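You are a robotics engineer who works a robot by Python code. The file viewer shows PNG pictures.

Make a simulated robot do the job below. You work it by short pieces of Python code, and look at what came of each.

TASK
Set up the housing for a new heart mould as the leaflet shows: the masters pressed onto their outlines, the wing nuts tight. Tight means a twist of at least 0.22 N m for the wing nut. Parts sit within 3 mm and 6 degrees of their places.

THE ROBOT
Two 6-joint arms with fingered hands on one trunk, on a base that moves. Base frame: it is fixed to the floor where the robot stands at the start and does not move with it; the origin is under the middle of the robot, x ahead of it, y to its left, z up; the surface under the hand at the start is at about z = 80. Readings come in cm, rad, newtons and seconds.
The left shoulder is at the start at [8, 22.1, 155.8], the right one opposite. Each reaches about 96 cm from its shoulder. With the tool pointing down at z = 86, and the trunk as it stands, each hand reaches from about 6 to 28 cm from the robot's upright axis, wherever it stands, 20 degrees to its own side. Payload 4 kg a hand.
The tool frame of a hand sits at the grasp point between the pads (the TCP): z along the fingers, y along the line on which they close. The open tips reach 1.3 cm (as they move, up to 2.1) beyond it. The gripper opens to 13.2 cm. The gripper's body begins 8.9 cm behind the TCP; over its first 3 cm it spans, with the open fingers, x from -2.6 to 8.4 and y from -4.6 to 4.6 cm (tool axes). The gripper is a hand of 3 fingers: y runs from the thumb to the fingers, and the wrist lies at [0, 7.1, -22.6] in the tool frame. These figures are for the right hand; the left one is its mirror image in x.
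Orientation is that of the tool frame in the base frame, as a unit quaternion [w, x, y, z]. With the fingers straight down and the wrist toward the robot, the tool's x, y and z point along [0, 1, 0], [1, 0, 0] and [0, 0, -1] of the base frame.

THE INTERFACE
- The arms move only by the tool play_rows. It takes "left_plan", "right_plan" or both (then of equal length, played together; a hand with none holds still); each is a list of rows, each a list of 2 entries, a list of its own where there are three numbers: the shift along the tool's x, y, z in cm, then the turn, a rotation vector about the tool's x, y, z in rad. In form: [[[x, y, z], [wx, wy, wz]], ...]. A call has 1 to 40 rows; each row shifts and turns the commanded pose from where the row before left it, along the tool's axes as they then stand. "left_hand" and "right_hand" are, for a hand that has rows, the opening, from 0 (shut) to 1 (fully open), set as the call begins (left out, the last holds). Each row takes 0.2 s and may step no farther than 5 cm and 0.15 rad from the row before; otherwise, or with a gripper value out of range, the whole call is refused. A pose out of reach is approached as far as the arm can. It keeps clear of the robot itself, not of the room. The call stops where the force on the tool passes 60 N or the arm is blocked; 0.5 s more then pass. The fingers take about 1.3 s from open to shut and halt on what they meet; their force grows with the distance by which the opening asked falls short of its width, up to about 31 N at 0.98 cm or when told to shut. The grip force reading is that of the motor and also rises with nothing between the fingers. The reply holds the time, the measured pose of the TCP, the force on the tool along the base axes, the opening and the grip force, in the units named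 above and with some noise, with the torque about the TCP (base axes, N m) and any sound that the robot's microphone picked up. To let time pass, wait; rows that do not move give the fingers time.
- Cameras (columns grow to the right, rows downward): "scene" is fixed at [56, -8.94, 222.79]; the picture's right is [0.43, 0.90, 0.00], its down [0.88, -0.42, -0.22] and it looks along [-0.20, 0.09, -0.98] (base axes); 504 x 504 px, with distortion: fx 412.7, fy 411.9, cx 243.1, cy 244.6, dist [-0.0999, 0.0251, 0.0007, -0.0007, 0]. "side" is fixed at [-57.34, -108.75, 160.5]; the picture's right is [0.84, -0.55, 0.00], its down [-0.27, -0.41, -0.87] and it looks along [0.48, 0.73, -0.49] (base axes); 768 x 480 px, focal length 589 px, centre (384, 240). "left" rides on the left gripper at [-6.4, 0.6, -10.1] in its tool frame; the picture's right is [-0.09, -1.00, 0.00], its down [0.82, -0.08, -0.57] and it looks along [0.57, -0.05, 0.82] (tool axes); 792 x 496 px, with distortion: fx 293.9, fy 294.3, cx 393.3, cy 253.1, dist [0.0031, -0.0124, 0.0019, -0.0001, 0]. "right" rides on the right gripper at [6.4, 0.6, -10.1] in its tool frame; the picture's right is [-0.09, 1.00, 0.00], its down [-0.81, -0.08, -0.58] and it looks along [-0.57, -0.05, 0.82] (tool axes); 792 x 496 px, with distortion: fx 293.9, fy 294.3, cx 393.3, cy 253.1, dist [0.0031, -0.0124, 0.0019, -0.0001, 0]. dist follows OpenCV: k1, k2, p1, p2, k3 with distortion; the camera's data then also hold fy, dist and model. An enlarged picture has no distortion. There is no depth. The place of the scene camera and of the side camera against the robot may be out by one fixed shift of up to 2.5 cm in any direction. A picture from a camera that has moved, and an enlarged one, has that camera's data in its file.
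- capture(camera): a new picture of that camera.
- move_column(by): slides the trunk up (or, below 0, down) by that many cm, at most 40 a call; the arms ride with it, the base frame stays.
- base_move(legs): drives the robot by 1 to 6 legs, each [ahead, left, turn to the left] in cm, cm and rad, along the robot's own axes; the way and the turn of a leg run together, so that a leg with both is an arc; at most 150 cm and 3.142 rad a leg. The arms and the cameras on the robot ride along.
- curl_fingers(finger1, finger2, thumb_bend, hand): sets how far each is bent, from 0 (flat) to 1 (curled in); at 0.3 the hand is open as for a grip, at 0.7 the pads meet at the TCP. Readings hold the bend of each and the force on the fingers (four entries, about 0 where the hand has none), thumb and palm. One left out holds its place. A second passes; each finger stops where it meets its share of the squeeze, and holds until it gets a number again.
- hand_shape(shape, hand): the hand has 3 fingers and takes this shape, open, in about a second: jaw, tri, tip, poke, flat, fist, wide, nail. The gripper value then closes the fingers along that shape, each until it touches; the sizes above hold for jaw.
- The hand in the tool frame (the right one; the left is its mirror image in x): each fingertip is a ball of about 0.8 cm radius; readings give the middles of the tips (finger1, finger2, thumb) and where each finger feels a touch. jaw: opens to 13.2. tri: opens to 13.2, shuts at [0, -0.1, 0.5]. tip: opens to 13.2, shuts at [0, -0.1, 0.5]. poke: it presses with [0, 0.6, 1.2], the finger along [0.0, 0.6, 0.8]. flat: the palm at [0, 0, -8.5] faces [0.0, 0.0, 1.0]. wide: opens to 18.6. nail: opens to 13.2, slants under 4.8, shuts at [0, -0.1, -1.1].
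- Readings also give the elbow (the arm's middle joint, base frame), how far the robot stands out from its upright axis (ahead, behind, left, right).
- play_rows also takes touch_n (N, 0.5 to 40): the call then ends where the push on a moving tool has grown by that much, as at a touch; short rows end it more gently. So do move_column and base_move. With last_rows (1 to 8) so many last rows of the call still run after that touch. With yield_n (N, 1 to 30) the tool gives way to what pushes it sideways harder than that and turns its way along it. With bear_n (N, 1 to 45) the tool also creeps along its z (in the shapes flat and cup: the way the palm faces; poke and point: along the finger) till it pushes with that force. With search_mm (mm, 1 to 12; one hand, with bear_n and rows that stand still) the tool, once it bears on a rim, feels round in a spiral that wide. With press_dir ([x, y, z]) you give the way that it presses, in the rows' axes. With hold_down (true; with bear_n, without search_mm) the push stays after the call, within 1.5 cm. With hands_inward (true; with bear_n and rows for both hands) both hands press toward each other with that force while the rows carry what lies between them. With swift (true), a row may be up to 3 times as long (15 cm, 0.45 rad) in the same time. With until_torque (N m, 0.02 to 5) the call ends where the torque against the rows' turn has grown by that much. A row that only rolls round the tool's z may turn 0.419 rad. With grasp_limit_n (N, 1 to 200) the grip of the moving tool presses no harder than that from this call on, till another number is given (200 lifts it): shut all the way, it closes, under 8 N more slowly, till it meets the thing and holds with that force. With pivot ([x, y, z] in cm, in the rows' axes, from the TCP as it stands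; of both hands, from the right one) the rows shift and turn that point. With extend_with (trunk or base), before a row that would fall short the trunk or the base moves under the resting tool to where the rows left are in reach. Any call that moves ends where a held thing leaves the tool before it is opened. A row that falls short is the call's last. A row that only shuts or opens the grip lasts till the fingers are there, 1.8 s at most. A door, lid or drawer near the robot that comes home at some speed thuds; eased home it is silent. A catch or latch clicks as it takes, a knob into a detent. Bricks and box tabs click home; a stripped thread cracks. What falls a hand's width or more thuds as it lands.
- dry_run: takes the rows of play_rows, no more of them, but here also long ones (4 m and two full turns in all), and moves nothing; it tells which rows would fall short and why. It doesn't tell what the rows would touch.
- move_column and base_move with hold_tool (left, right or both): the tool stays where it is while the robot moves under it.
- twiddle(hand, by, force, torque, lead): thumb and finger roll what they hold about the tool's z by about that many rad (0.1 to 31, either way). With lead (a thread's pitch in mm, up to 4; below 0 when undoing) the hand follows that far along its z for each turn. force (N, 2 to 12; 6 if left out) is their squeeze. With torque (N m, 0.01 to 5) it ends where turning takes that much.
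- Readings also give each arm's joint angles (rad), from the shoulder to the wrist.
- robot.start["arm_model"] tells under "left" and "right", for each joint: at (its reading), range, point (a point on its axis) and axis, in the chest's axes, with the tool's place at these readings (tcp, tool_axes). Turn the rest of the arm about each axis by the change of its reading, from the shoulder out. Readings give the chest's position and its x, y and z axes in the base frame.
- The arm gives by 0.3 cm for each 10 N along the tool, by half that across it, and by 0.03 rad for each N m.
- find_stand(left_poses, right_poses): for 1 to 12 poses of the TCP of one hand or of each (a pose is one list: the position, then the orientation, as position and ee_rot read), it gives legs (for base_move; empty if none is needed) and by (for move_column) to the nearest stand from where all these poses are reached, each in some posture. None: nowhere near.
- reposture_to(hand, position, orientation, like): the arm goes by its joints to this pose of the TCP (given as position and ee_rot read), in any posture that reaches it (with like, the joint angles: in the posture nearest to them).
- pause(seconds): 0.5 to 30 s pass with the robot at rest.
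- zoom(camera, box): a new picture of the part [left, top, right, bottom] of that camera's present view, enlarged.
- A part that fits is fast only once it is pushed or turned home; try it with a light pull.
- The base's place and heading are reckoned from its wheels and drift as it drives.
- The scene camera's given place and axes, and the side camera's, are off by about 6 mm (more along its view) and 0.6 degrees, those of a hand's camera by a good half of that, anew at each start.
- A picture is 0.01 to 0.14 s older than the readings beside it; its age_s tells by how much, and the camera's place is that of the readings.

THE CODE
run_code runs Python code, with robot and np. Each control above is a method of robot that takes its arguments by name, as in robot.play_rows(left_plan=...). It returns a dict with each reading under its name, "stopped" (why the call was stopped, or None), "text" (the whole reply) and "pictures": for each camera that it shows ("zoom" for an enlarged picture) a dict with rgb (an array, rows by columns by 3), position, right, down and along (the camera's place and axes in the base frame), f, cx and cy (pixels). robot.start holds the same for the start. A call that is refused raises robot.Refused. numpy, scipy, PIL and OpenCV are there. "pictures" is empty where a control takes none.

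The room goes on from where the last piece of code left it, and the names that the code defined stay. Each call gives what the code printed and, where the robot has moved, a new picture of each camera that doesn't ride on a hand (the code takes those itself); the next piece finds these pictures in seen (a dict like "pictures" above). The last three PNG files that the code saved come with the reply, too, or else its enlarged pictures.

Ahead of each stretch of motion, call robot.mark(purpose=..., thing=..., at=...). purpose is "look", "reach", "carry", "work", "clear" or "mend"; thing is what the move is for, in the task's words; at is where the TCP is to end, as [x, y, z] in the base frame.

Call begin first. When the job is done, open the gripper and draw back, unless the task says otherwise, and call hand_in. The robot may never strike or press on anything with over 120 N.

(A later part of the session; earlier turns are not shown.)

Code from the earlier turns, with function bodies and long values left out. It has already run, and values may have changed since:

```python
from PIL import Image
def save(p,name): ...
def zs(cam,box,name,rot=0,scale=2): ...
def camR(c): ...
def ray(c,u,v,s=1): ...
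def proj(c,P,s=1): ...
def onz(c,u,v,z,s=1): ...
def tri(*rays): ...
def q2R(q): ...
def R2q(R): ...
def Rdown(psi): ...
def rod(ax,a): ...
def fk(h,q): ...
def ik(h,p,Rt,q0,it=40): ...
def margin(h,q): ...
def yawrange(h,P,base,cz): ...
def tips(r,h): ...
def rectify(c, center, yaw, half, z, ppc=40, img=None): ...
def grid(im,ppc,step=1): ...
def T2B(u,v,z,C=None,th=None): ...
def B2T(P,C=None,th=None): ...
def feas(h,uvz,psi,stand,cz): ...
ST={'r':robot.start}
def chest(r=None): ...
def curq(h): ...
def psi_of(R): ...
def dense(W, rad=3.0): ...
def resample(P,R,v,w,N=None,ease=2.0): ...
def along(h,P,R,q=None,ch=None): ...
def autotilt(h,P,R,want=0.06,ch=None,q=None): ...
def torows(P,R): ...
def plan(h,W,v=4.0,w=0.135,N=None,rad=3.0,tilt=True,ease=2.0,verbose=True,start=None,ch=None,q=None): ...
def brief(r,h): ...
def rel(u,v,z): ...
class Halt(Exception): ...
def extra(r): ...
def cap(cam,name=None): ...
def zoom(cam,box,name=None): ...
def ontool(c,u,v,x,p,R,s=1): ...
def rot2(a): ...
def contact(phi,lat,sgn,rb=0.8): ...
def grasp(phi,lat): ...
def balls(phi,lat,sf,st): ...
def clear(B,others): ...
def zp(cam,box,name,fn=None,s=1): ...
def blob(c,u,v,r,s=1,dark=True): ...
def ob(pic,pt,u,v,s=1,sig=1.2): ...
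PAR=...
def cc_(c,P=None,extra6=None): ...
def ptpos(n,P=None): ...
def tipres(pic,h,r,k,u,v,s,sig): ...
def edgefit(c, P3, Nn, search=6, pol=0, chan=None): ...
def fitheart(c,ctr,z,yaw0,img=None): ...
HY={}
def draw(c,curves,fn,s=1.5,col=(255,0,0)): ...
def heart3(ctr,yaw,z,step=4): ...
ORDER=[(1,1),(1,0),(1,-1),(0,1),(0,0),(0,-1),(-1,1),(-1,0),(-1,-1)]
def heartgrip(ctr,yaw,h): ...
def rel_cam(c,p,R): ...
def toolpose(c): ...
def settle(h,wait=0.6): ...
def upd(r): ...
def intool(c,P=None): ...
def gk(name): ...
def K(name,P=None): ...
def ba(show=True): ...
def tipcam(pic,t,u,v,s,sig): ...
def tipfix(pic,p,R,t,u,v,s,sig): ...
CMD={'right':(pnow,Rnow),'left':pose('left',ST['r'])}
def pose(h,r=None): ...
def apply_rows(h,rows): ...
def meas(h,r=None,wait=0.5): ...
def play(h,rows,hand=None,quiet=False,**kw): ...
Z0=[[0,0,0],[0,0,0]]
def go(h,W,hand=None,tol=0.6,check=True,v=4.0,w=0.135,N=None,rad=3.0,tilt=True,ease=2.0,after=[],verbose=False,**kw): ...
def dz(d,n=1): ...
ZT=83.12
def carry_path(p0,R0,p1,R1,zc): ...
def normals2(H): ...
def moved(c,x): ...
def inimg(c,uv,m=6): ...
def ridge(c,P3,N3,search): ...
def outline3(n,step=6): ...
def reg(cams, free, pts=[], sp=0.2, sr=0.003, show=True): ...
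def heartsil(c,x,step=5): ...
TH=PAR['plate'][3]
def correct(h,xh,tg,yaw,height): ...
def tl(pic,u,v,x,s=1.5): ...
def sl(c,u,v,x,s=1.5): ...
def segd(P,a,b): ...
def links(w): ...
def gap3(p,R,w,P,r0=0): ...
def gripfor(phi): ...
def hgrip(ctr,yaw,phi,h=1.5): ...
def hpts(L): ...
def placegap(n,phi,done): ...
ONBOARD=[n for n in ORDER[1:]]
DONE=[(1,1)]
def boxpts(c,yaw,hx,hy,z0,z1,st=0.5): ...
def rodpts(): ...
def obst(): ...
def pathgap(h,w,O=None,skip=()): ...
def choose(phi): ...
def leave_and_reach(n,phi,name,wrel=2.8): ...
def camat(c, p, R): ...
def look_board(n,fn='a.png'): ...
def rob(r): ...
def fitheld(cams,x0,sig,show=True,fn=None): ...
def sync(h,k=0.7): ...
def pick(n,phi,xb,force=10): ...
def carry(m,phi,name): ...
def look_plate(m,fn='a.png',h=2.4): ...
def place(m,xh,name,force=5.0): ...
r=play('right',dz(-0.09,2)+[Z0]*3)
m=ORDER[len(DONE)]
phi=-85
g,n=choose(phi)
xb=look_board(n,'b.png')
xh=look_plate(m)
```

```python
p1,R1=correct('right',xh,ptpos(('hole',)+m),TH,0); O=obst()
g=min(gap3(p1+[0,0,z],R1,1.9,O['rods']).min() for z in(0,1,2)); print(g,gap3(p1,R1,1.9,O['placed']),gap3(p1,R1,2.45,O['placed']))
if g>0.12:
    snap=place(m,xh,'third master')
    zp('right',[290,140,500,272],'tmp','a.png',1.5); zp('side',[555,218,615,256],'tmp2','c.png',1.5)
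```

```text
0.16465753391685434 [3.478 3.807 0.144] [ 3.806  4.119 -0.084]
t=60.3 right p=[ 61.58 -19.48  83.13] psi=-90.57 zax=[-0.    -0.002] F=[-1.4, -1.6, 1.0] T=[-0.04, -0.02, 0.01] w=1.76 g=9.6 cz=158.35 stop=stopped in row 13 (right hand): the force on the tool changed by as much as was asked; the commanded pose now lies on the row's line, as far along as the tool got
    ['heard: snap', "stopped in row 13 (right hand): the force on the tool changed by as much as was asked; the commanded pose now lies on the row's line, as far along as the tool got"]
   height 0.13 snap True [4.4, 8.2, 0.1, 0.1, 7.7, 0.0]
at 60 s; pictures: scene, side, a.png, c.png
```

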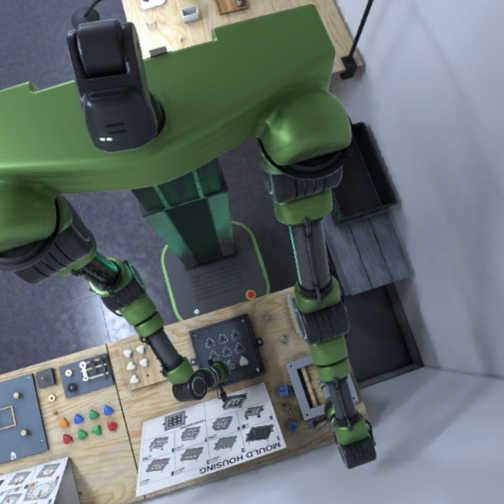

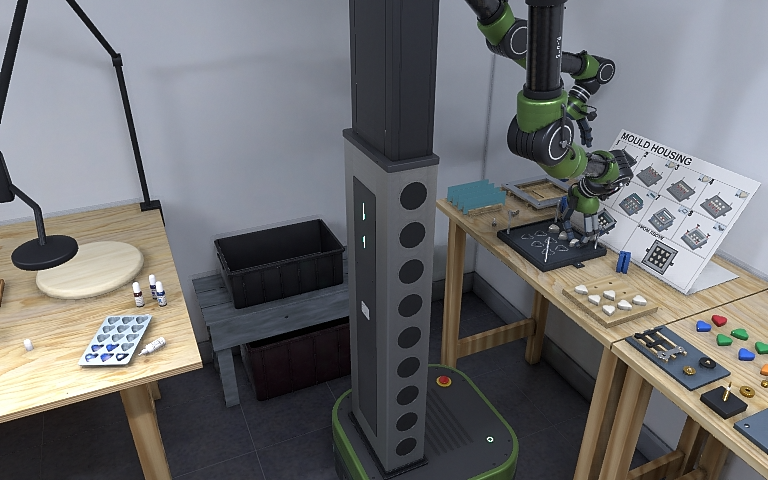

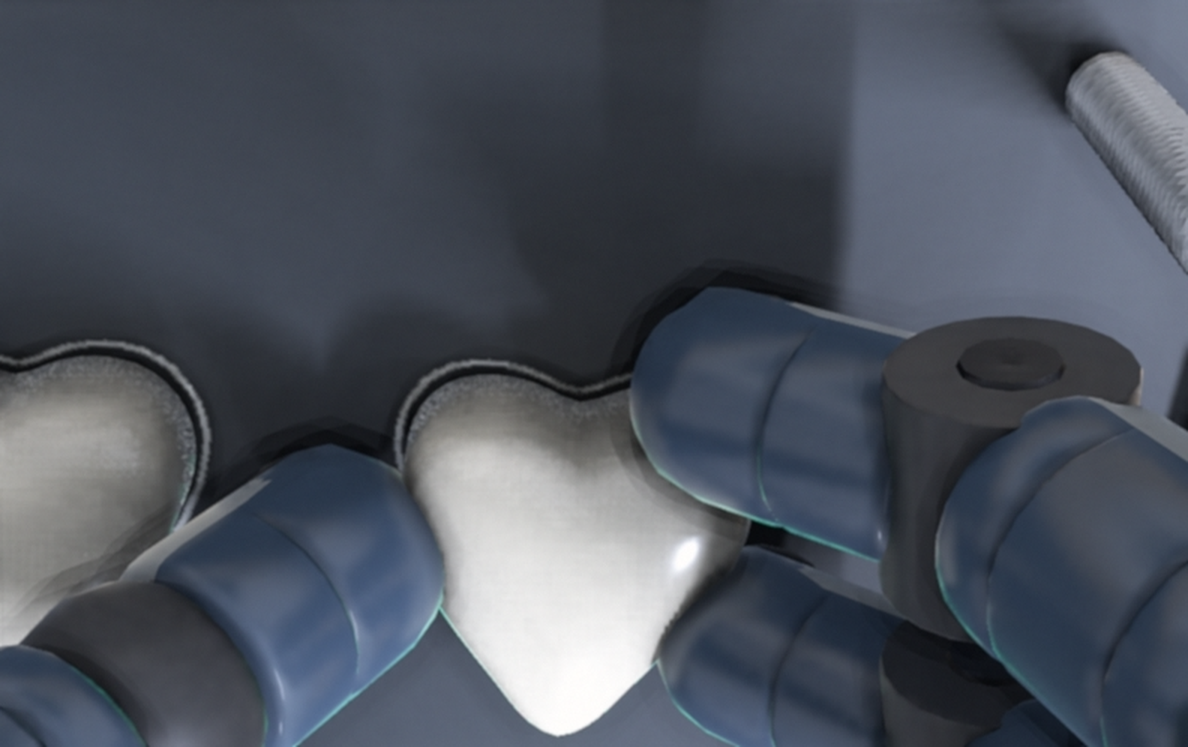

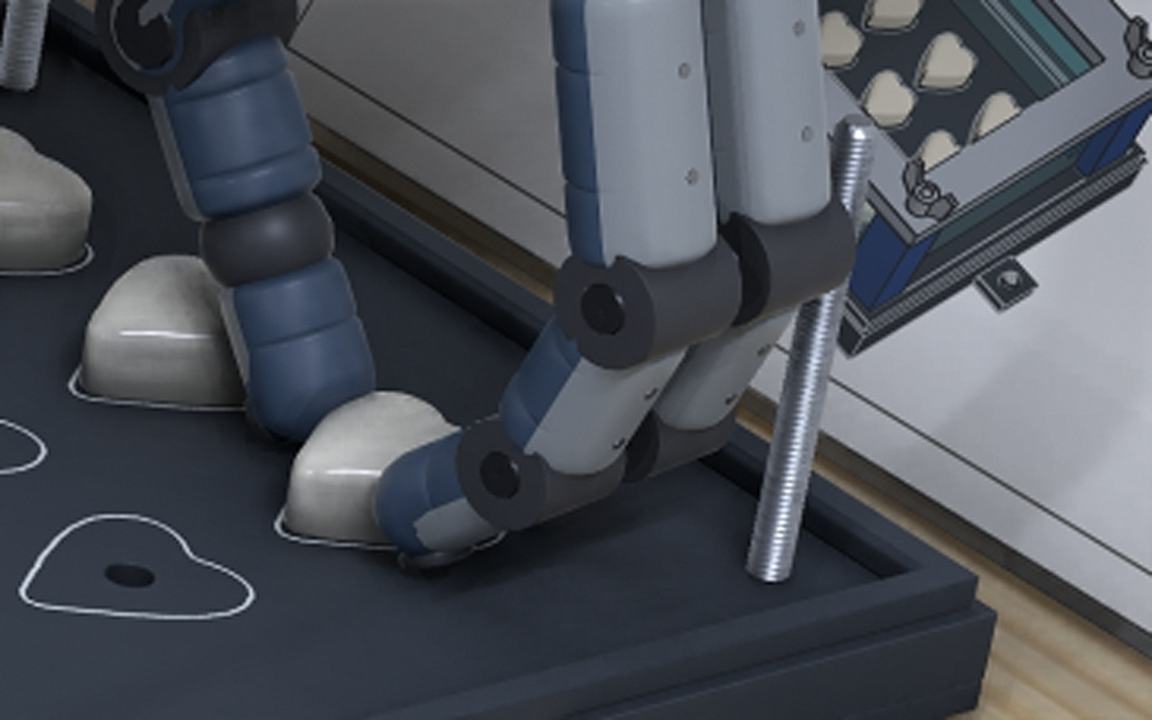

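```python
NAMES=['first','second','third','fourth','fifth','sixth','seventh','eighth','ninth']
def cycle(phi=-64,wrel=2.8):
    global xh,m
    m=ORDER[len(DONE)]; name=NAMES[len(DONE)]+' master'
    g,n=choose(phi); print('==',name,round(g,2),n,m)
    leave_and_reach(n,phi,name,wrel); sync('right'); xb=look_board(n,'b.png')
    pick(n,phi,xb)
    carry(m,phi,name); xh=look_plate(m)
    e=xh[:3]-ptpos(('hole',)+m)
    if np.hypot(*e[:2])>0.45 or abs(e[2]-2.55)>0.35 or abs(xh[3]-TH)>5: raise Halt('fit')
    p1,R1=correct('right',xh,ptpos(('hole',)+m),TH,0); O=obst()
    if min(gap3(p1+[0,0,z],R1,1.9,O['rods']).min() for z in(0,1,2))<0.12: raise Halt('rod')
    snap=place(m,xh,name); zp('right',[290,140,500,272],'tmp','c.png',1.0)
    if not snap: raise Halt('no snap')
    DONE.append(m)
DONE.append(m)
cycle(wrel=2.4)
```

```text
== fourth master 0.9 (1, -1) (0, 1)
{'rods': 0.17, 'post1': 2.88, 'placed': -0.09, 'board': 1.06}
t=65.6 right p=[ 52.2  -45.78  84.64] psi=38.82 zax=[0.003 0.005] F=[0.8, -0.7, -1.1] T=[-0.01, -0.03, 0.01] w=2.35 g=0.1 cz=158.36 stop=None
held [ 52.557 -46.043  81.63  102.414   0.     -0.   ] n [63] med 0.49
  vs model [ 0.209 -0.044  0.002] -0.10922743616315245 cmd-read [ 0.017 -0.012 -0.004]
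t=68.3 right p=[ 52.53 -45.78  82.99] psi=38.41 zax=[ 0.003 -0.004] F=[-0.3, 0.3, -0.7] T=[-0.01, 0.0, 0.01] w=2.85 g=0.1 cz=158.35 stop=stopped in row 11 (right hand): the force on the tool changed by as much as was asked; the commanded pose now lies on the row's line, as far along as the tool got
    ["stopped in row 11 (right hand): the force on the tool changed by as much as was asked; the commanded pose now lies on the row's line, as far along as the tool got"]
t=69.5 right p=[ 52.52 -45.76  82.99] psi=38.41 zax=[ 0.003 -0.004] F=[0.0, 0.2, 1.3] T=[0.03, 0.04, -0.01] w=1.52 g=8.0 cz=158.36 stop=None
    [3.6, 3.0, 0.1, 0.1, 6.6, 0.0] [[0.81, 1.34, 0.69], [-0.71, 1.07, 0.65], [-0.03, -1.14, 0.64]]
{'rods': 2.13, 'post1': 3.34, 'placed': 1.9, 'board': 2.06}
t=73.8 right p=[ 58.12 -10.01  85.37] psi=-72.98 zax=[-0.005  0.005] F=[-0.1, 0.5, -0.3] T=[0.0, -0.01, -0.02] w=1.68 g=9.7 cz=158.45 stop=None
reg [-0.01  -0.119 -0.079 -0.001  0.005  0.001] n [42, 117] med 0.2
held [ 58.001 -10.324  84.    -11.078   0.008  -0.006] n [37, 49] med 0.64
err [-0.119 -0.206  2.391] -2.3 heart below tcp 1.36
t=77.3 right p=[58.2  -9.88 83.09] psi=-70.42 zax=[-0.009  0.005] F=[-0.7, -3.0, 1.2] T=[-0.01, 0.02, 0.01] w=1.69 g=9.7 cz=158.31 stop=stopped in row 15 (right hand): the force on the tool changed by as much as was asked; the commanded pose now lies on the row's line, as far along as the tool got
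    ['heard: snap', "stopped in row 15 (right hand): the force on the tool changed by as much as was asked; the commanded pose now lies on the row's line, as far along as the tool got"]
   height 0.07 snap True [6.0, 7.4, 0.0, 0.0, 8.7, 0.1]
at 77 s; pictures: scene, side, b.png, a.png, c.png
```

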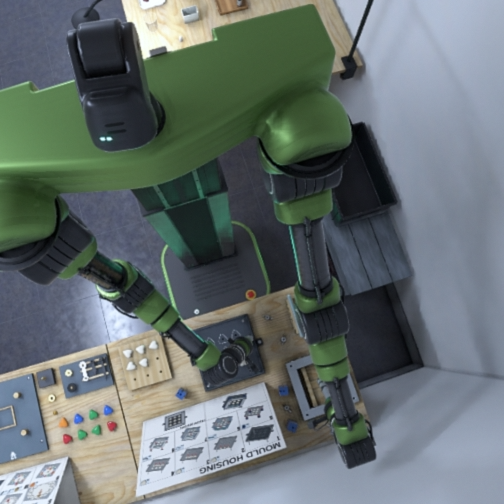

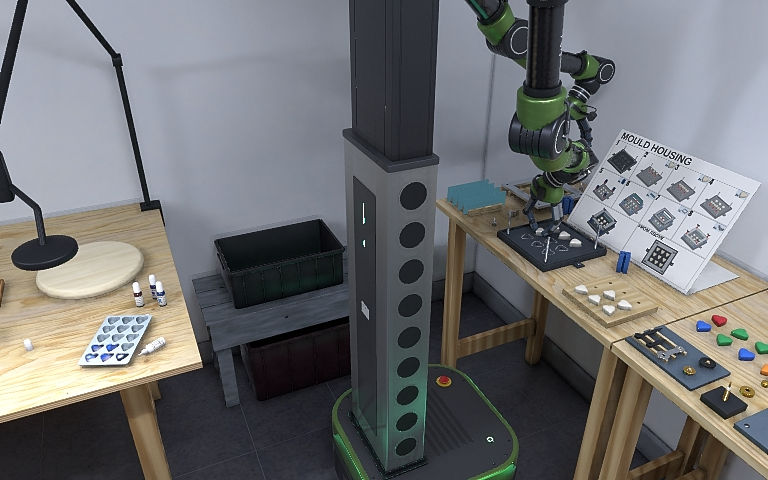

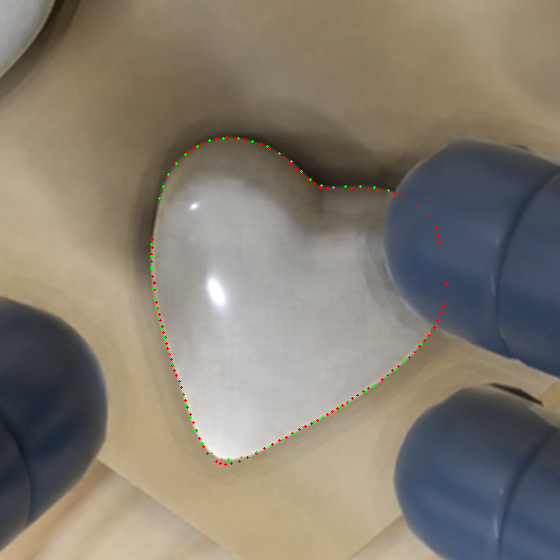

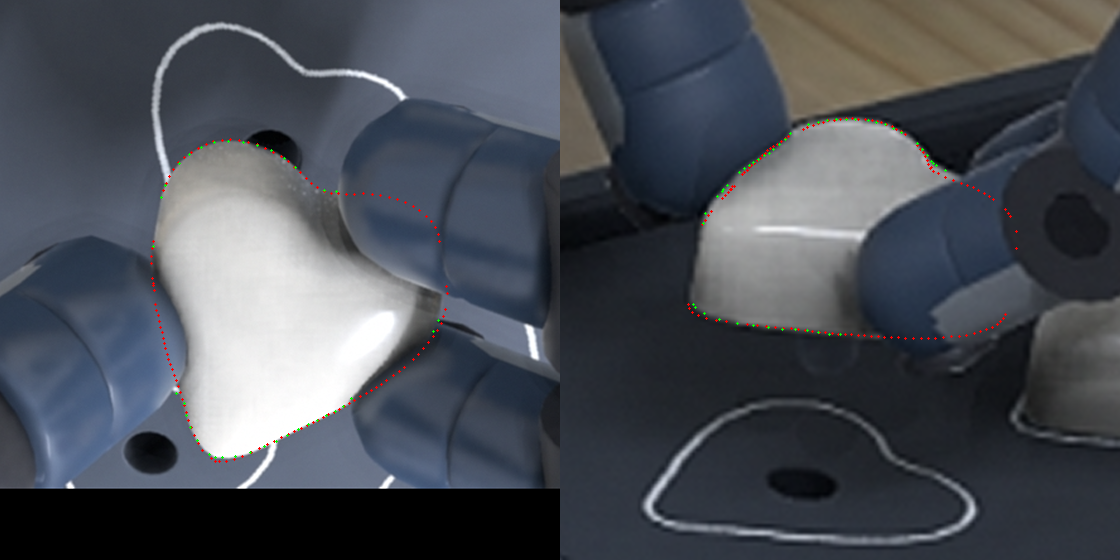

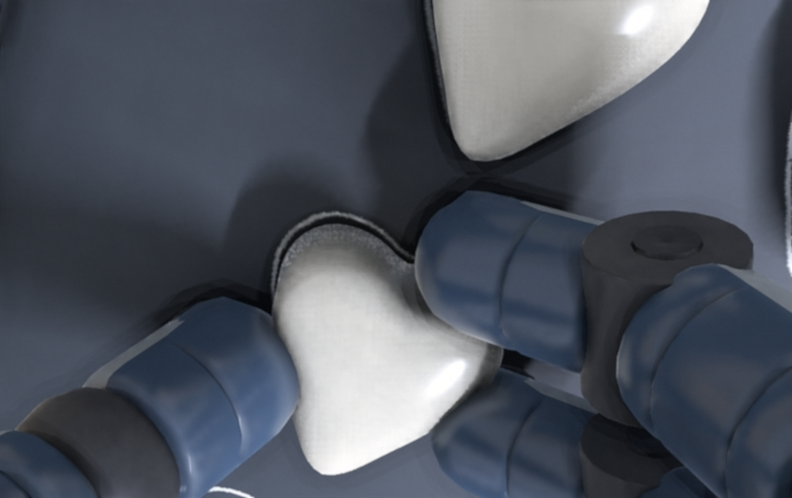

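```python
def pick(n,phi,xb,force=10):
    pg,Rg,w=hgrip(xb[:3],xb[3],phi); pg[2]=ZT+0.2
    r=go('right',[(pg,Rg)],v=0.5,ease=1,after=dz(0.08,9),touch_n=2.5,tol=None,check=False,hand=(None if ST['r']['right_width']>2.6 else 2.85/13.2))
    if not r['stopped'] or abs(CMD['right'][0][2]-ZT)>0.33: raise Halt('touch height')
    r=play('right',[Z0],hand=0,grasp_limit_n=force); print('   ',r['right_finger forces'],r['right_touch'])
    if not 1.3<r['right_width']<2.5 or min(np.array(r['right_finger forces'])[[0,1,4]])<1: raise Halt('grip')
    p,R=CMD['right']; CMD['right']=(np.r_[(p[:2]+pg[:2])/2,ZT-0.05],R); ONBOARD.remove(n)
def brief(r,h):
    p,R=pose(h,r)
    print(f"t={r['t']} {h} p={p} psi={psi_of(R):.1f} zax={R[:2,2]} F={r[h+'_contact_force']} T={r[h+'_wrist_torque']} w={r[h+'_width']} g={r[h+'_finger_force']} cz={r['chest position'][2]}")
cycle(); Image.open('c.png').save('d.png'); cycle()
```

```text
== fifth master 0.9 (-1, 1) (0, 0)
{'rods': 0.64, 'post1': 6.13, 'placed': 0.09, 'board': 1.15}
t=82.2 right p=[ 44.93 -35.51  84.6 ] psi=27.1 zax=[-0.001 -0.002] F=[0.2, 0.2, -0.9] T=[-0.02, -0.03, -0.01] w=2.78 g=0.0 cz=158.32
held [ 44.982 -35.847  81.63   90.152   0.     -0.   ] n [68] med 0.44
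  vs model [ 0.125 -0.138  0.001] -0.9488186222537536 cmd-read [-0.037 -0.009  0.027]
t=84.9 right p=[ 44.96 -35.65  83.09] psi=26.5 zax=[-0.001 -0.002] F=[-0.3, -0.5, 1.5] T=[0.01, -0.02, 0.02] w=2.89 g=0.0 cz=158.21
    ["stopped in row 11 (right hand): the force on the tool changed by as much as was asked; the commanded pose now lies on the row's line, as far along as the tool got"]
t=85.8 right p=[ 44.94 -35.63  83.14] psi=26.5 zax=[-0.002 -0.003] F=[0.4, 0.1, 2.6] T=[0.01, -0.01, 0.01] w=1.72 g=7.1 cz=158.21
    [1.4, 2.1, 0.1, 0.0, 1.1, 0.0] [[1.07, 1.41, 1.17], [-0.96, 1.18, 1.12], [0.03, -1.16, 0.59]]
{'rods': 1.15, 'post1': 6.48, 'placed': 1.9, 'board': 1.8}
t=89.8 right p=[ 57.76 -14.38  85.62] psi=-72.9 zax=[ 0.    -0.002] F=[0.0, 0.0, 0.2] T=[0.02, -0.04, 0.0] w=1.76 g=9.5 cz=158.39
reg [ 0.105  0.005 -0.08  -0.009  0.008 -0.001] n [59, 133] med 0.21
held [ 57.685 -14.554  84.25  -10.376  -0.005   0.014] n [37, 41] med 0.62
err [0.255 0.009 2.64 ] -1.5 heart below tcp 1.28
t=93.1 right p=[ 57.41 -14.37  82.97] psi=-71.5 zax=[-0.002 -0.   ] F=[0.9, 1.0, 0.1] T=[0.01, 0.0, 0.0] w=1.93 g=10.8 cz=158.38
    ['heard: snap', "stopped in row 14 (right hand): the force on the tool changed by as much as was asked; the commanded pose now lies on the row's line, as far along as the tool got"]
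   height 0.07 snap True [5.8, 3.9, 0.0, 0.0, 8.8, 0.0]
== sixth master 0.12 (-1, 0) (0, -1)
{'rods': 1.15, 'post1': 5.63, 'placed': 0.11, 'board': 1.15}
t=97.1 right p=[ 44.1  -40.24  84.76] psi=-1.6 zax=[0.004 0.001] F=[0.1, 0.7, -0.1] T=[0.0, -0.01, 0.01] w=2.6 g=0.0 cz=158.36
held [ 44.347 -40.198  81.629  62.219   0.     -0.   ] n [64] med 0.4
  vs model [ 0.19  -0.044  0.   ] -0.05706573826268624 cmd-read [ 0.009  0.061 -0.034]
t=99.5 right p=[ 44.39 -40.11  83.11] psi=-1.8 zax=[ 0.004 -0.001] F=[-0.6, -0.3, 1.3] T=[0.01, -0.01, -0.02] w=2.67 g=0.1 cz=158.35
    ["stopped in row 10 (right hand): the force on the tool changed by as much as was asked; the commanded pose now lies on the row's line, as far along as the tool got"]
t=100.3 right p=[ 44.36 -40.13  83.12] psi=-1.8 zax=[ 0.004 -0.004] F=[-0.6, 0.1, 1.2] T=[0.03, 0.04, 0.01] w=1.67 g=10.1 cz=158.43
    [1.6, 1.3, 0.0, 0.0, 3.9, 0.1] [[0.68, 1.13, 0.56], [-0.72, 0.97, 0.61], [0.14, -1.35, 0.77]]
{'rods': 1.79, 'post1': 5.93, 'placed': 1.9, 'board': 1.21}
t=103.6 right p=[ 56.78 -18.66  85.49] psi=-72.8 zax=[-0.01  -0.001] F=[-0.1, 0.8, 0.0] T=[0.01, 0.0, 0.0] w=1.75 g=10.3 cz=158.43
reg [ 0.073  0.019 -0.14  -0.005  0.008  0.002] n [49, 160] med 0.19
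held [ 56.685 -18.95   84.111 -10.144   0.004   0.009] n [43, 47] med 0.65
err [-0.054  0.059  2.501] -1.3 heart below tcp 1.25
t=106.8 right p=[ 56.94 -18.85  83.08] psi=-71.2 zax=[-0.004 -0.001] F=[-0.4, -1.4, -0.4] T=[0.01, 0.0, 0.0] w=1.54 g=10.0 cz=158.41
    ['heard: snap', "stopped in row 14 (right hand): the force on the tool changed by as much as was asked; the commanded pose now lies on the row's line, as far along as the tool got"]
   height 0.11 snap True [5.6, 5.2, 0.0, 0.1, 8.7, 0.1]
at 107 s; pictures: scene, side, b.png, a.png, c.png
```

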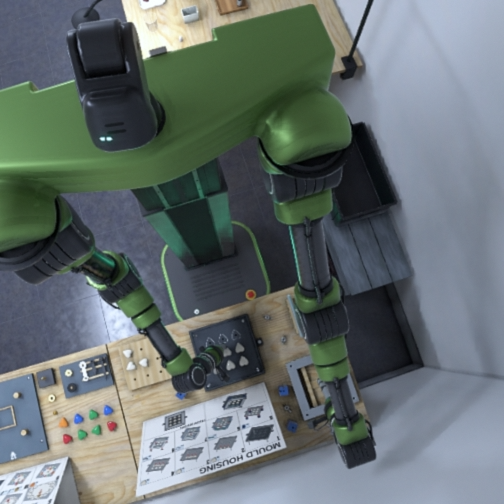

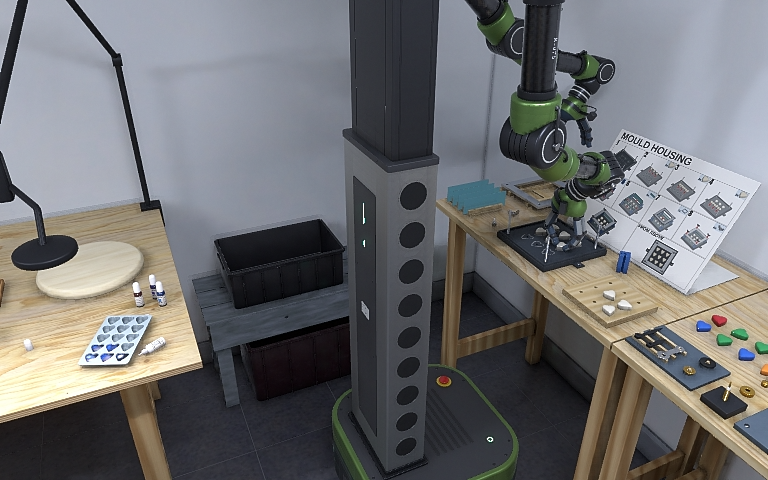

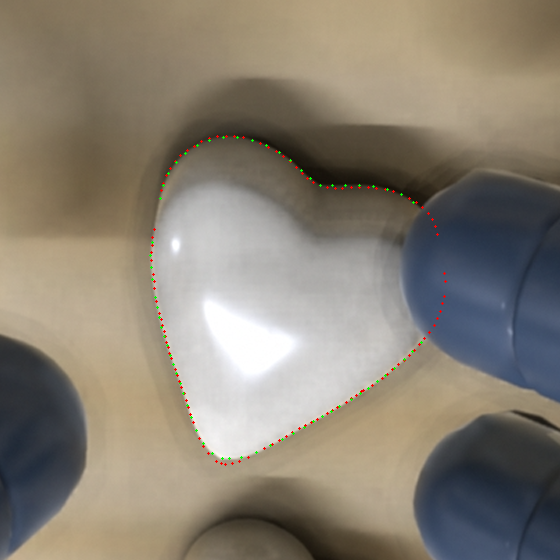

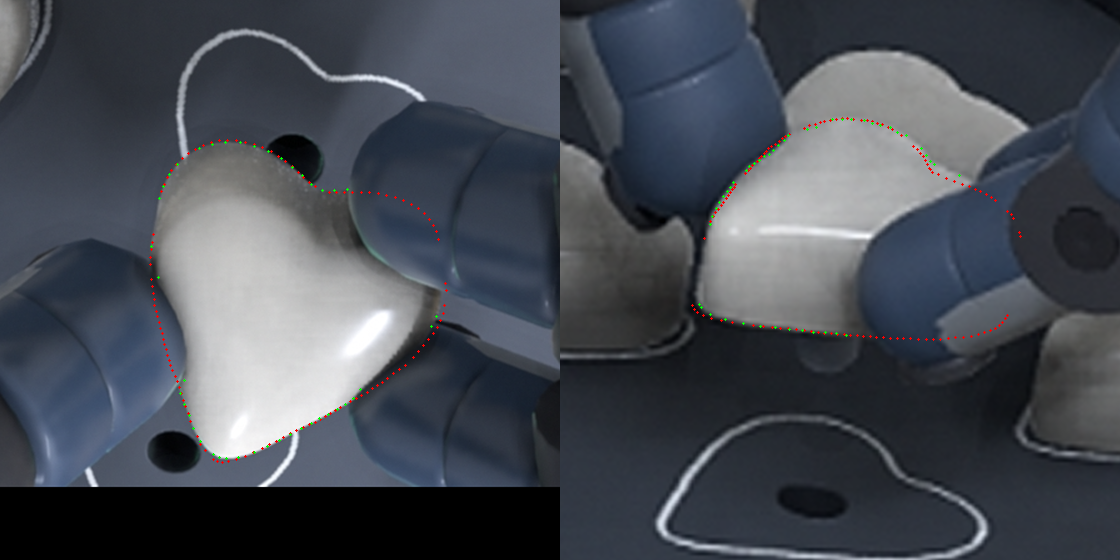

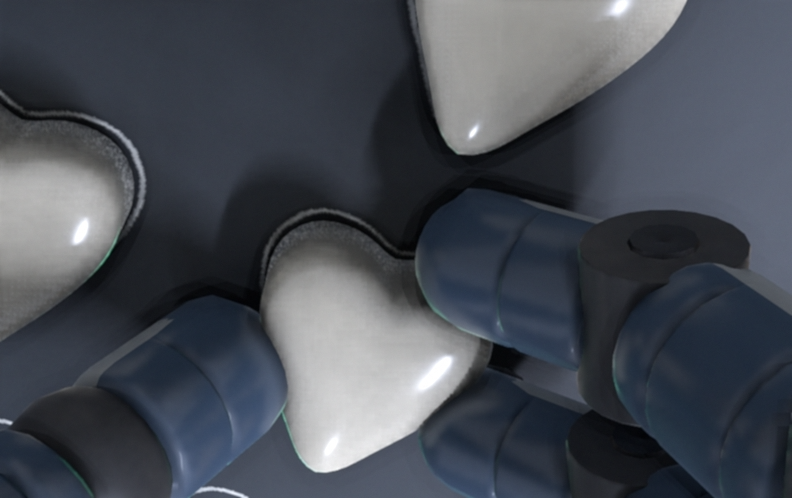

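```python
for phi in (-56,-60,-64,-68,-72,-76,-80):
    s=f'{phi}: '
    for n in ONBOARD:
        P=hpts([(ptpos(('bhole',)+k),HY[k]) for k in ONBOARD if k!=n]); p,R,w=hgrip(ptpos(('bhole',)+n),HY[n],phi); s+=f'{n} {gap3(p,R,w+0.6,P).round(2)}  '
    print(s,'|',placegap((-1,1),phi,DONE)[-20:])
```

```text
-56: (0, 0) [4.21 2.38 1.64]  (0, -1) [-0.24  1.84  1.56]  (-1, -1) [0.16 0.34 4.33]   |  [ 6.35  6.   -0.38]
-60: (0, 0) [4.18 2.27 1.81]  (0, -1) [-0.19  2.02  1.35]  (-1, -1) [0.04 0.47 4.31]   | rod [6.41 5.92 0.  ]
-64: (0, 0) [4.14 2.16 1.99]  (0, -1) [-0.13  2.19  1.15]  (-1, -1) [-0.08  0.58  4.31]   | rod [6.48 5.86 0.38]
-68: (0, 0) [4.1  2.04 2.21]  (0, -1) [-0.06  2.3   0.94]  (-1, -1) [-0.18  0.71  4.3 ]   | rod [6.52 5.77 0.77]
-72: (0, 0) [4.06 1.93 2.43]  (0, -1) [0.02 2.4  0.73]  (-1, -1) [-0.28  0.85  4.29]   | rod [6.57 5.69 1.16]
-76: (0, 0) [4.   1.81 2.68]  (0, -1) [0.12 2.49 0.52]  (-1, -1) [-0.35  1.    4.28]   | rod [6.61 5.6  1.53]
-80: (0, 0) [3.93 1.69 2.92]  (0, -1) [0.24 2.6  0.34]  (-1, -1) [-0.42  1.17  4.26]   | rod [6.65 5.52 1.86]
at 107 s; pictures: none, as the robot has not moved
```

```python
cycle(phi=-68); Image.open('c.png').save('d.png'); cycle()
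```

```text
== seventh master 0.9 (0, 0) (-1, 1)
{'rods': 2.02, 'post1': 4.3, 'placed': 0.24, 'board': 1.14}
t=111.3 right p=[ 48.36 -40.53  84.73] psi=-0.6 zax=[-0.006  0.003] F=[-0.7, -0.7, 0.5] T=[0.01, -0.03, -0.01] w=2.77 g=0.1 cz=158.42
held [ 48.764 -40.925  81.631  67.318  -0.     -0.   ] n [65] med 0.57
  vs model [ 0.162 -0.071  0.002] -0.1334662283681496 cmd-read [ 0.038 -0.003 -0.015]
t=114.0 right p=[ 48.93 -40.64  83.19] psi=-0.6 zax=[0.001 0.001] F=[0.7, -0.4, 0.5] T=[0.03, 0.01, -0.04] w=2.76 g=0.0 cz=158.41
    ["stopped in row 11 (right hand): the force on the tool changed by as much as was asked; the commanded pose now lies on the row's line, as far along as the tool got"]
t=115.0 right p=[ 48.88 -40.67  82.96] psi=-0.6 zax=[0.    0.003] F=[-2.0, -0.3, 0.5] T=[0.01, 0.03, -0.02] w=1.78 g=9.6 cz=158.23
    [3.6, 4.7, 0.0, 0.0, 8.6, 0.1] [[0.58, 1.27, 0.42], [-0.8, 1.11, 0.48], [0.12, -1.13, 0.58]]
{'rods': 0.84, 'post1': 4.93, 'placed': 1.93, 'board': 2.13}
t=118.6 right p=[53.87 -9.14 85.59] psi=-76.9 zax=[-0.004 -0.002] F=[0.5, -0.9, 0.6] T=[0.02, 0.0, -0.04] w=1.78 g=9.9 cz=158.4
reg [-0.022 -0.008 -0.022 -0.005 -0.    -0.003] n [32, 79] med 0.19
held [ 53.624  -9.333  84.244 -13.393   0.012  -0.011] n [38, 44] med 0.57
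err [-0.05   0.094  2.635] -4.6 heart below tcp 1.34
t=122.0 right p=[53.93 -9.37 83.04] psi=-72.4 zax=[-0.002 -0.   ] F=[-3.4, 1.8, 2.2] T=[0.0, 0.04, 0.0] w=1.77 g=10.3 cz=158.39
    ['heard: snap', "stopped in row 14 (right hand): the force on the tool changed by as much as was asked; the commanded pose now lies on the row's line, as far along as the tool got"]
   height 0.09 snap True [3.8, 6.6, 0.0, 0.0, 10.5, 0.1]
== eighth master 0.9 (0, -1) (-1, 0)
{'rods': 0.4, 'post1': 4.1, 'placed': 0.22, 'board': 1.15}
t=127.7 right p=[ 48.06 -45.33  84.58] psi=40.6 zax=[0.001 0.002] F=[0.6, 0.1, -0.1] T=[0.01, 0.01, 0.0] w=2.89 g=0.1 cz=158.36
held [ 48.06  -45.371  81.63  103.878   0.     -0.   ] n [70] med 0.48
  vs model [ 0.158 -0.072  0.001] -0.6299168478544175 cmd-read [-0.087  0.04   0.015]
t=130.3 right p=[ 48.02 -45.24  82.99] psi=39.9 zax=[-0.001  0.003] F=[0.1, 0.1, 1.5] T=[-0.01, 0.02, -0.02] w=2.73 g=0.0 cz=158.35
    ["stopped in row 11 (right hand): the force on the tool changed by as much as was asked; the commanded pose now lies on the row's line, as far along as the tool got"]
t=131.6 right p=[ 47.99 -45.26  83.01] psi=39.9 zax=[-0.     0.004] F=[0.4, -0.5, 0.0] T=[0.02, 0.03, -0.02] w=1.93 g=10.5 cz=158.36
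    [3.5, 3.7, 0.0, 0.1, 7.0, 0.1] [[0.7, 1.46, 0.5], [-0.59, 1.15, 0.43], [0.03, -0.85, 0.5]]
{'rods': 1.54, 'post1': 4.71, 'placed': 1.9, 'board': 1.76}
t=135.7 right p=[ 53.22 -13.75  85.54] psi=-72.6 zax=[-0.004 -0.003] F=[-0.6, 0.4, 0.8] T=[0.0, 0.02, 0.02] w=1.84 g=9.5 cz=158.38
reg [ 0.071 -0.062  0.01  -0.001 -0.     0.001] n [42, 50] med 0.23
held [ 53.188 -14.046  84.17  -10.782   0.009  -0.009] n [40, 47] med 0.94
err [ 0.203 -0.173  2.56 ] -2.0 heart below tcp 1.36
t=138.9 right p=[ 53.07 -13.5   83.09] psi=-70.8 zax=[ 0.003 -0.004] F=[0.9, 1.0, 2.1] T=[0.0, 0.0, -0.03] w=1.65 g=9.6 cz=158.37
    ['heard: snap', "stopped in row 13 (right hand): the force on the tool changed by as much as was asked; the commanded pose now lies on the row's line, as far along as the tool got"]
   height 0.13 snap True [4.6, 5.5, 0.0, 0.0, 9.0, 0.0]
at 139 s; pictures: scene, side, b.png, a.png, c.png
```

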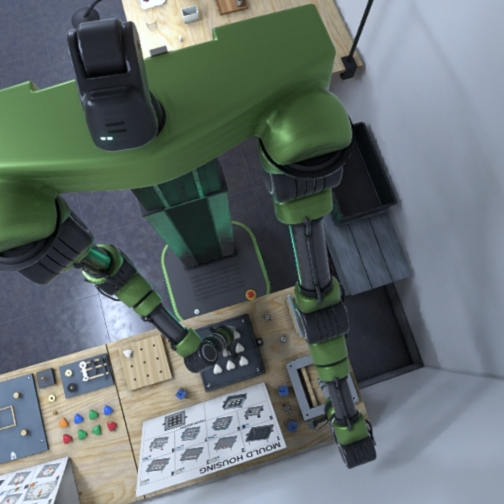

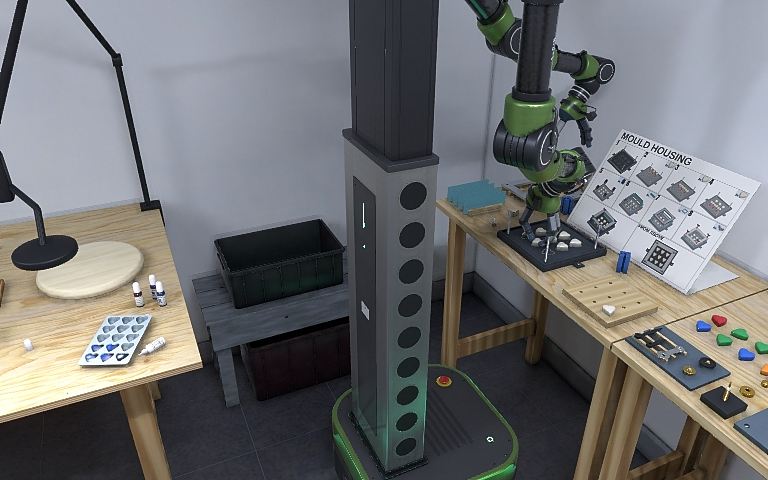

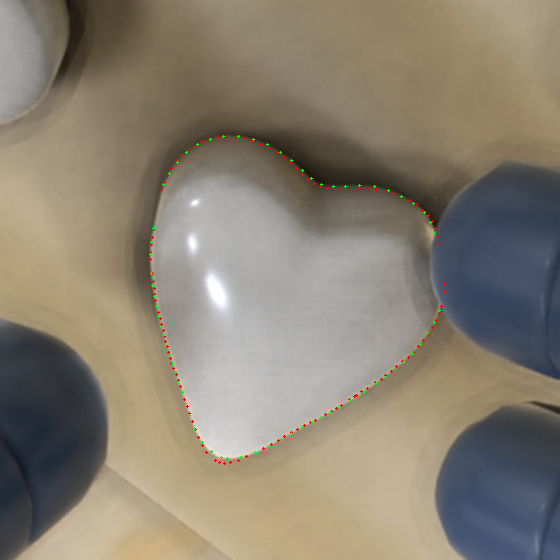

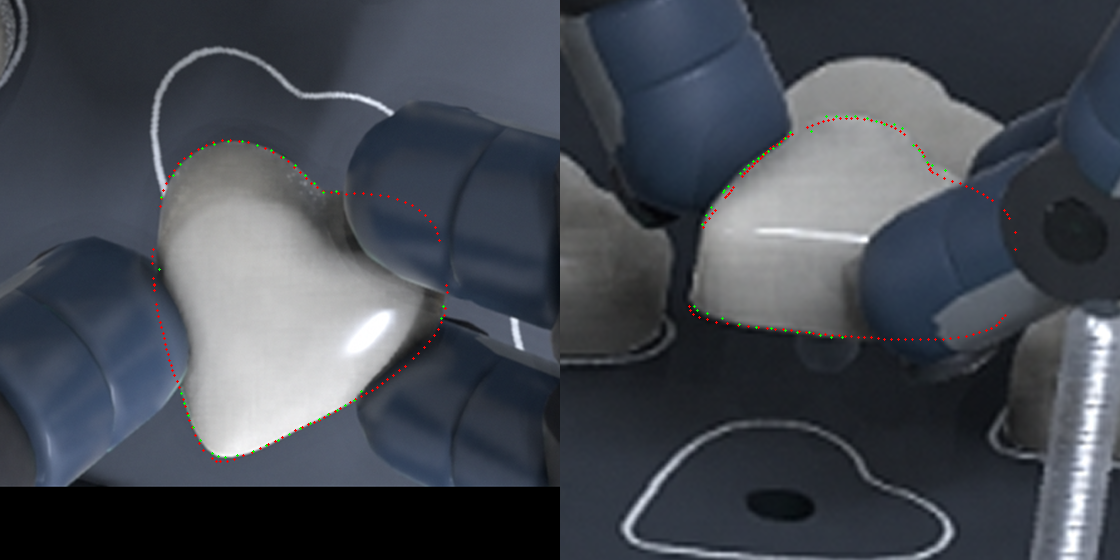

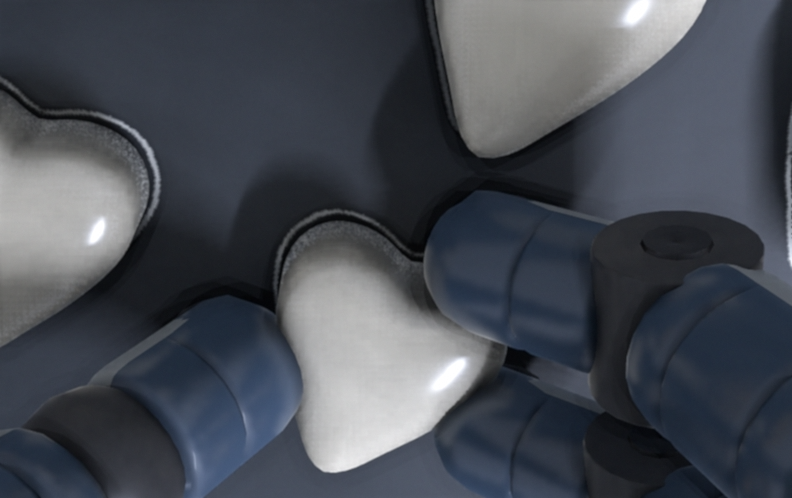

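```python
cycle()
```

```text
== ninth master 0.9 (-1, -1) (-1, -1)
{'rods': 1.33, 'post1': 5.11, 'placed': 0.08, 'board': 1.15}
t=142.9 right p=[ 43.4  -44.49  84.69] psi=-17.1 zax=[0. 0.] F=[-0.4, 0.1, 0.0] T=[-0.01, 0.01, -0.01] w=2.91 g=0.2 cz=158.41
held [ 43.595 -44.626  81.63   46.691  -0.     -0.   ] n [63] med 0.49
  vs model [ 0.138 -0.027  0.001] -0.2992795392070775 cmd-read [0.045 0.014 0.002]
t=145.5 right p=[ 43.74 -44.44  83.  ] psi=-17.1 zax=[-0.002 -0.001] F=[0.2, -1.1, 2.8] T=[0.05, 0.07, 0.0] w=2.8 g=0.0 cz=158.41
    ["stopped in row 11 (right hand): the force on the tool changed by as much as was asked; the commanded pose now lies on the row's line, as far along as the tool got"]
t=146.7 right p=[ 43.75 -44.42  82.98] psi=-17.1 zax=[-0.002 -0.001] F=[0.4, 0.7, 1.2] T=[0.0, -0.01, 0.03] w=1.66 g=10.4 cz=158.4
    [3.6, 7.4, 0.1, 0.0, 8.7, 0.0] [[0.62, 1.26, 0.49], [-0.74, 1.36, 0.76], [0.04, -1.0, 0.51]]
{'rods': 1.9, 'post1': 5.63, 'placed': 1.9}
t=149.7 right p=[ 52.56 -18.17  85.51] psi=-73.0 zax=[-0.002 -0.   ] F=[0.0, 0.5, 0.2] T=[-0.02, 0.02, -0.01] w=1.64 g=9.7 cz=158.41
reg [-0.121 -0.045 -0.039 -0.     0.    -0.007] n [34, 40] med 0.23
held [ 52.309 -18.426  84.209 -11.865   0.005   0.003] n [39, 37] med 0.82
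err [ 0.015 -0.107  2.599] -3.0 heart below tcp 1.34
t=153.0 right p=[ 52.44 -18.19  83.01] psi=-70.1 zax=[-0.003  0.004] F=[-0.2, 0.4, 2.9] T=[0.0, 0.02, 0.01] w=1.67 g=9.6 cz=158.4
    ['heard: snap', "stopped in row 14 (right hand): the force on the tool changed by as much as was asked; the commanded pose now lies on the row's line, as far along as the tool got"]
   height 0.07 snap True [4.8, 7.3, 0.0, 0.1, 9.7, 0.0]
at 153 s; pictures: scene, side, b.png, a.png, c.png
```

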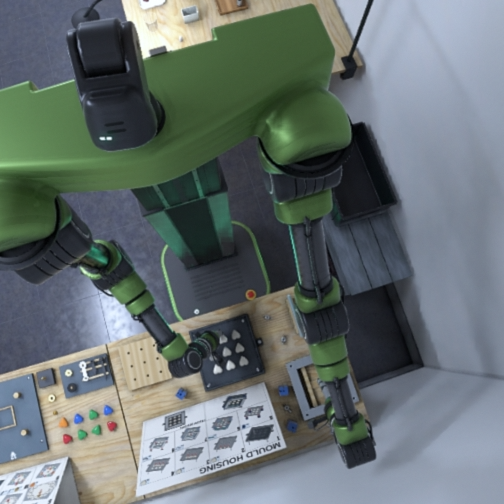

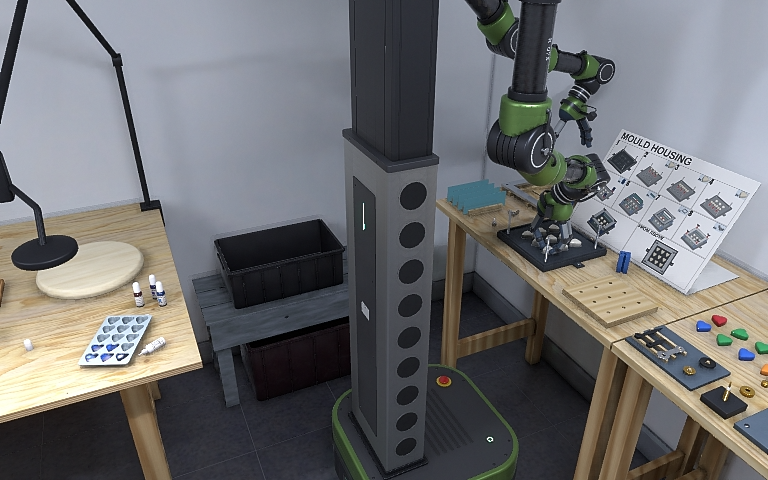

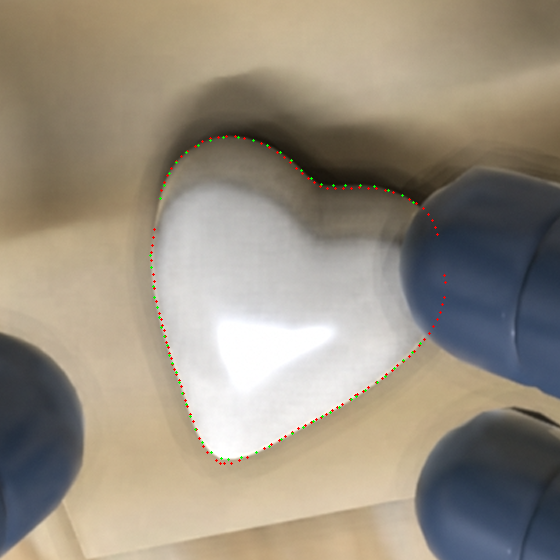

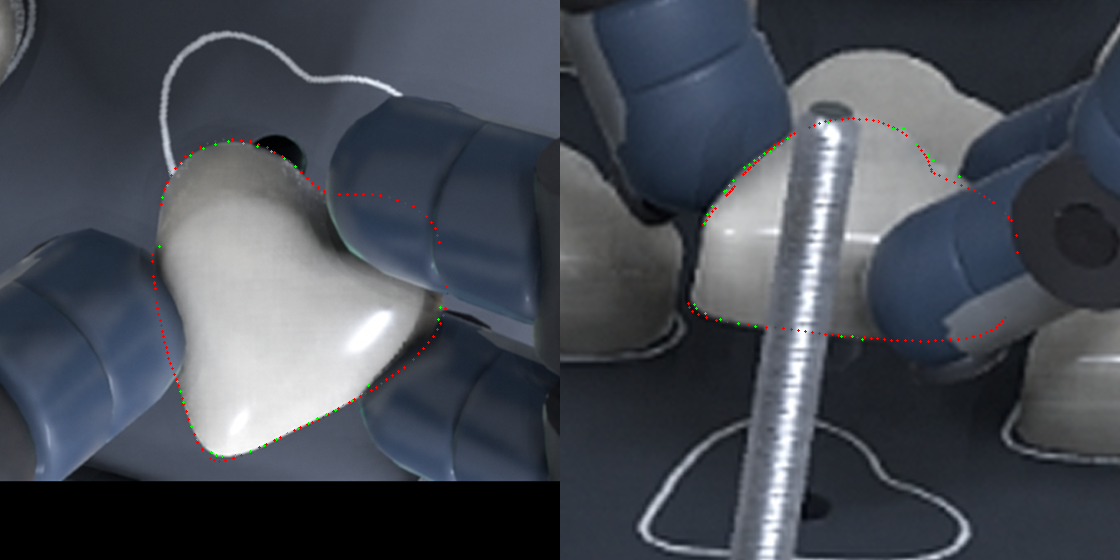

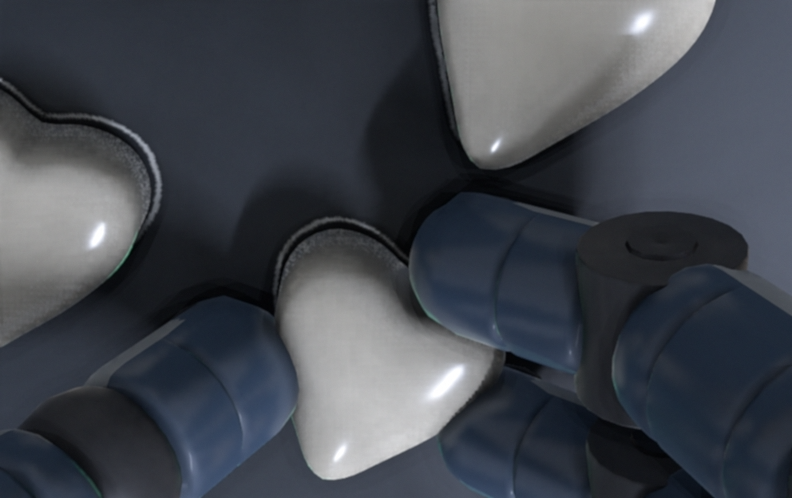

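```python
zp('scene',[160,372,204,416],'sc_p1'); zp('scene',[262,370,330,438],'sc_p23')
PAR['post3']=onz(K('frame'),234,866,PAR['post2'][2],2)
ims=[]
for k,pic in [('post1','sc_p1'),('post2','frame'),('post3','frame'),('post4','frame')]:
    print(k,PAR[k],B2T(PAR[k])); ims.append(grid(rectify(K(pic),PAR[k],TH,2.5,PAR[k][2],100),100,0.5))
Image.fromarray(np.vstack([np.hstack(ims[:2]),np.hstack(ims[2:])])).save('a.png')
ims=[grid(rectify(K(p),ptpos(('rodbot',)+n),TH,2.5,PAR['plate'][2]+z,100),100,0.5) for p,n,z in [('plate',(1,-1),0.5),('Rp1_wide',(1,1),0.5),('Rb0_plate',(1,-1),0.5),('Rp1_wide',(1,1),0.0)]]
Image.fromarray(np.vstack([np.hstack(ims[:2]),np.hstack(ims[2:])])).save('b.png')
zp('side',[600,240,650,280],'s_post1','c.png',1.5)
```

```text
post1 [ 63.003 -33.553  85.107] [  8.421 -17.91   85.107]
post2 [76.575 -3.137 85.025] [17.165 14.229 85.025]
post3 [87.987 -5.663 85.025] [28.83  13.483 85.025]
post4 [95.46  14.492 84.965] [33.122 34.547 84.965]
at 153 s; pictures: a.png, b.png, c.png
```

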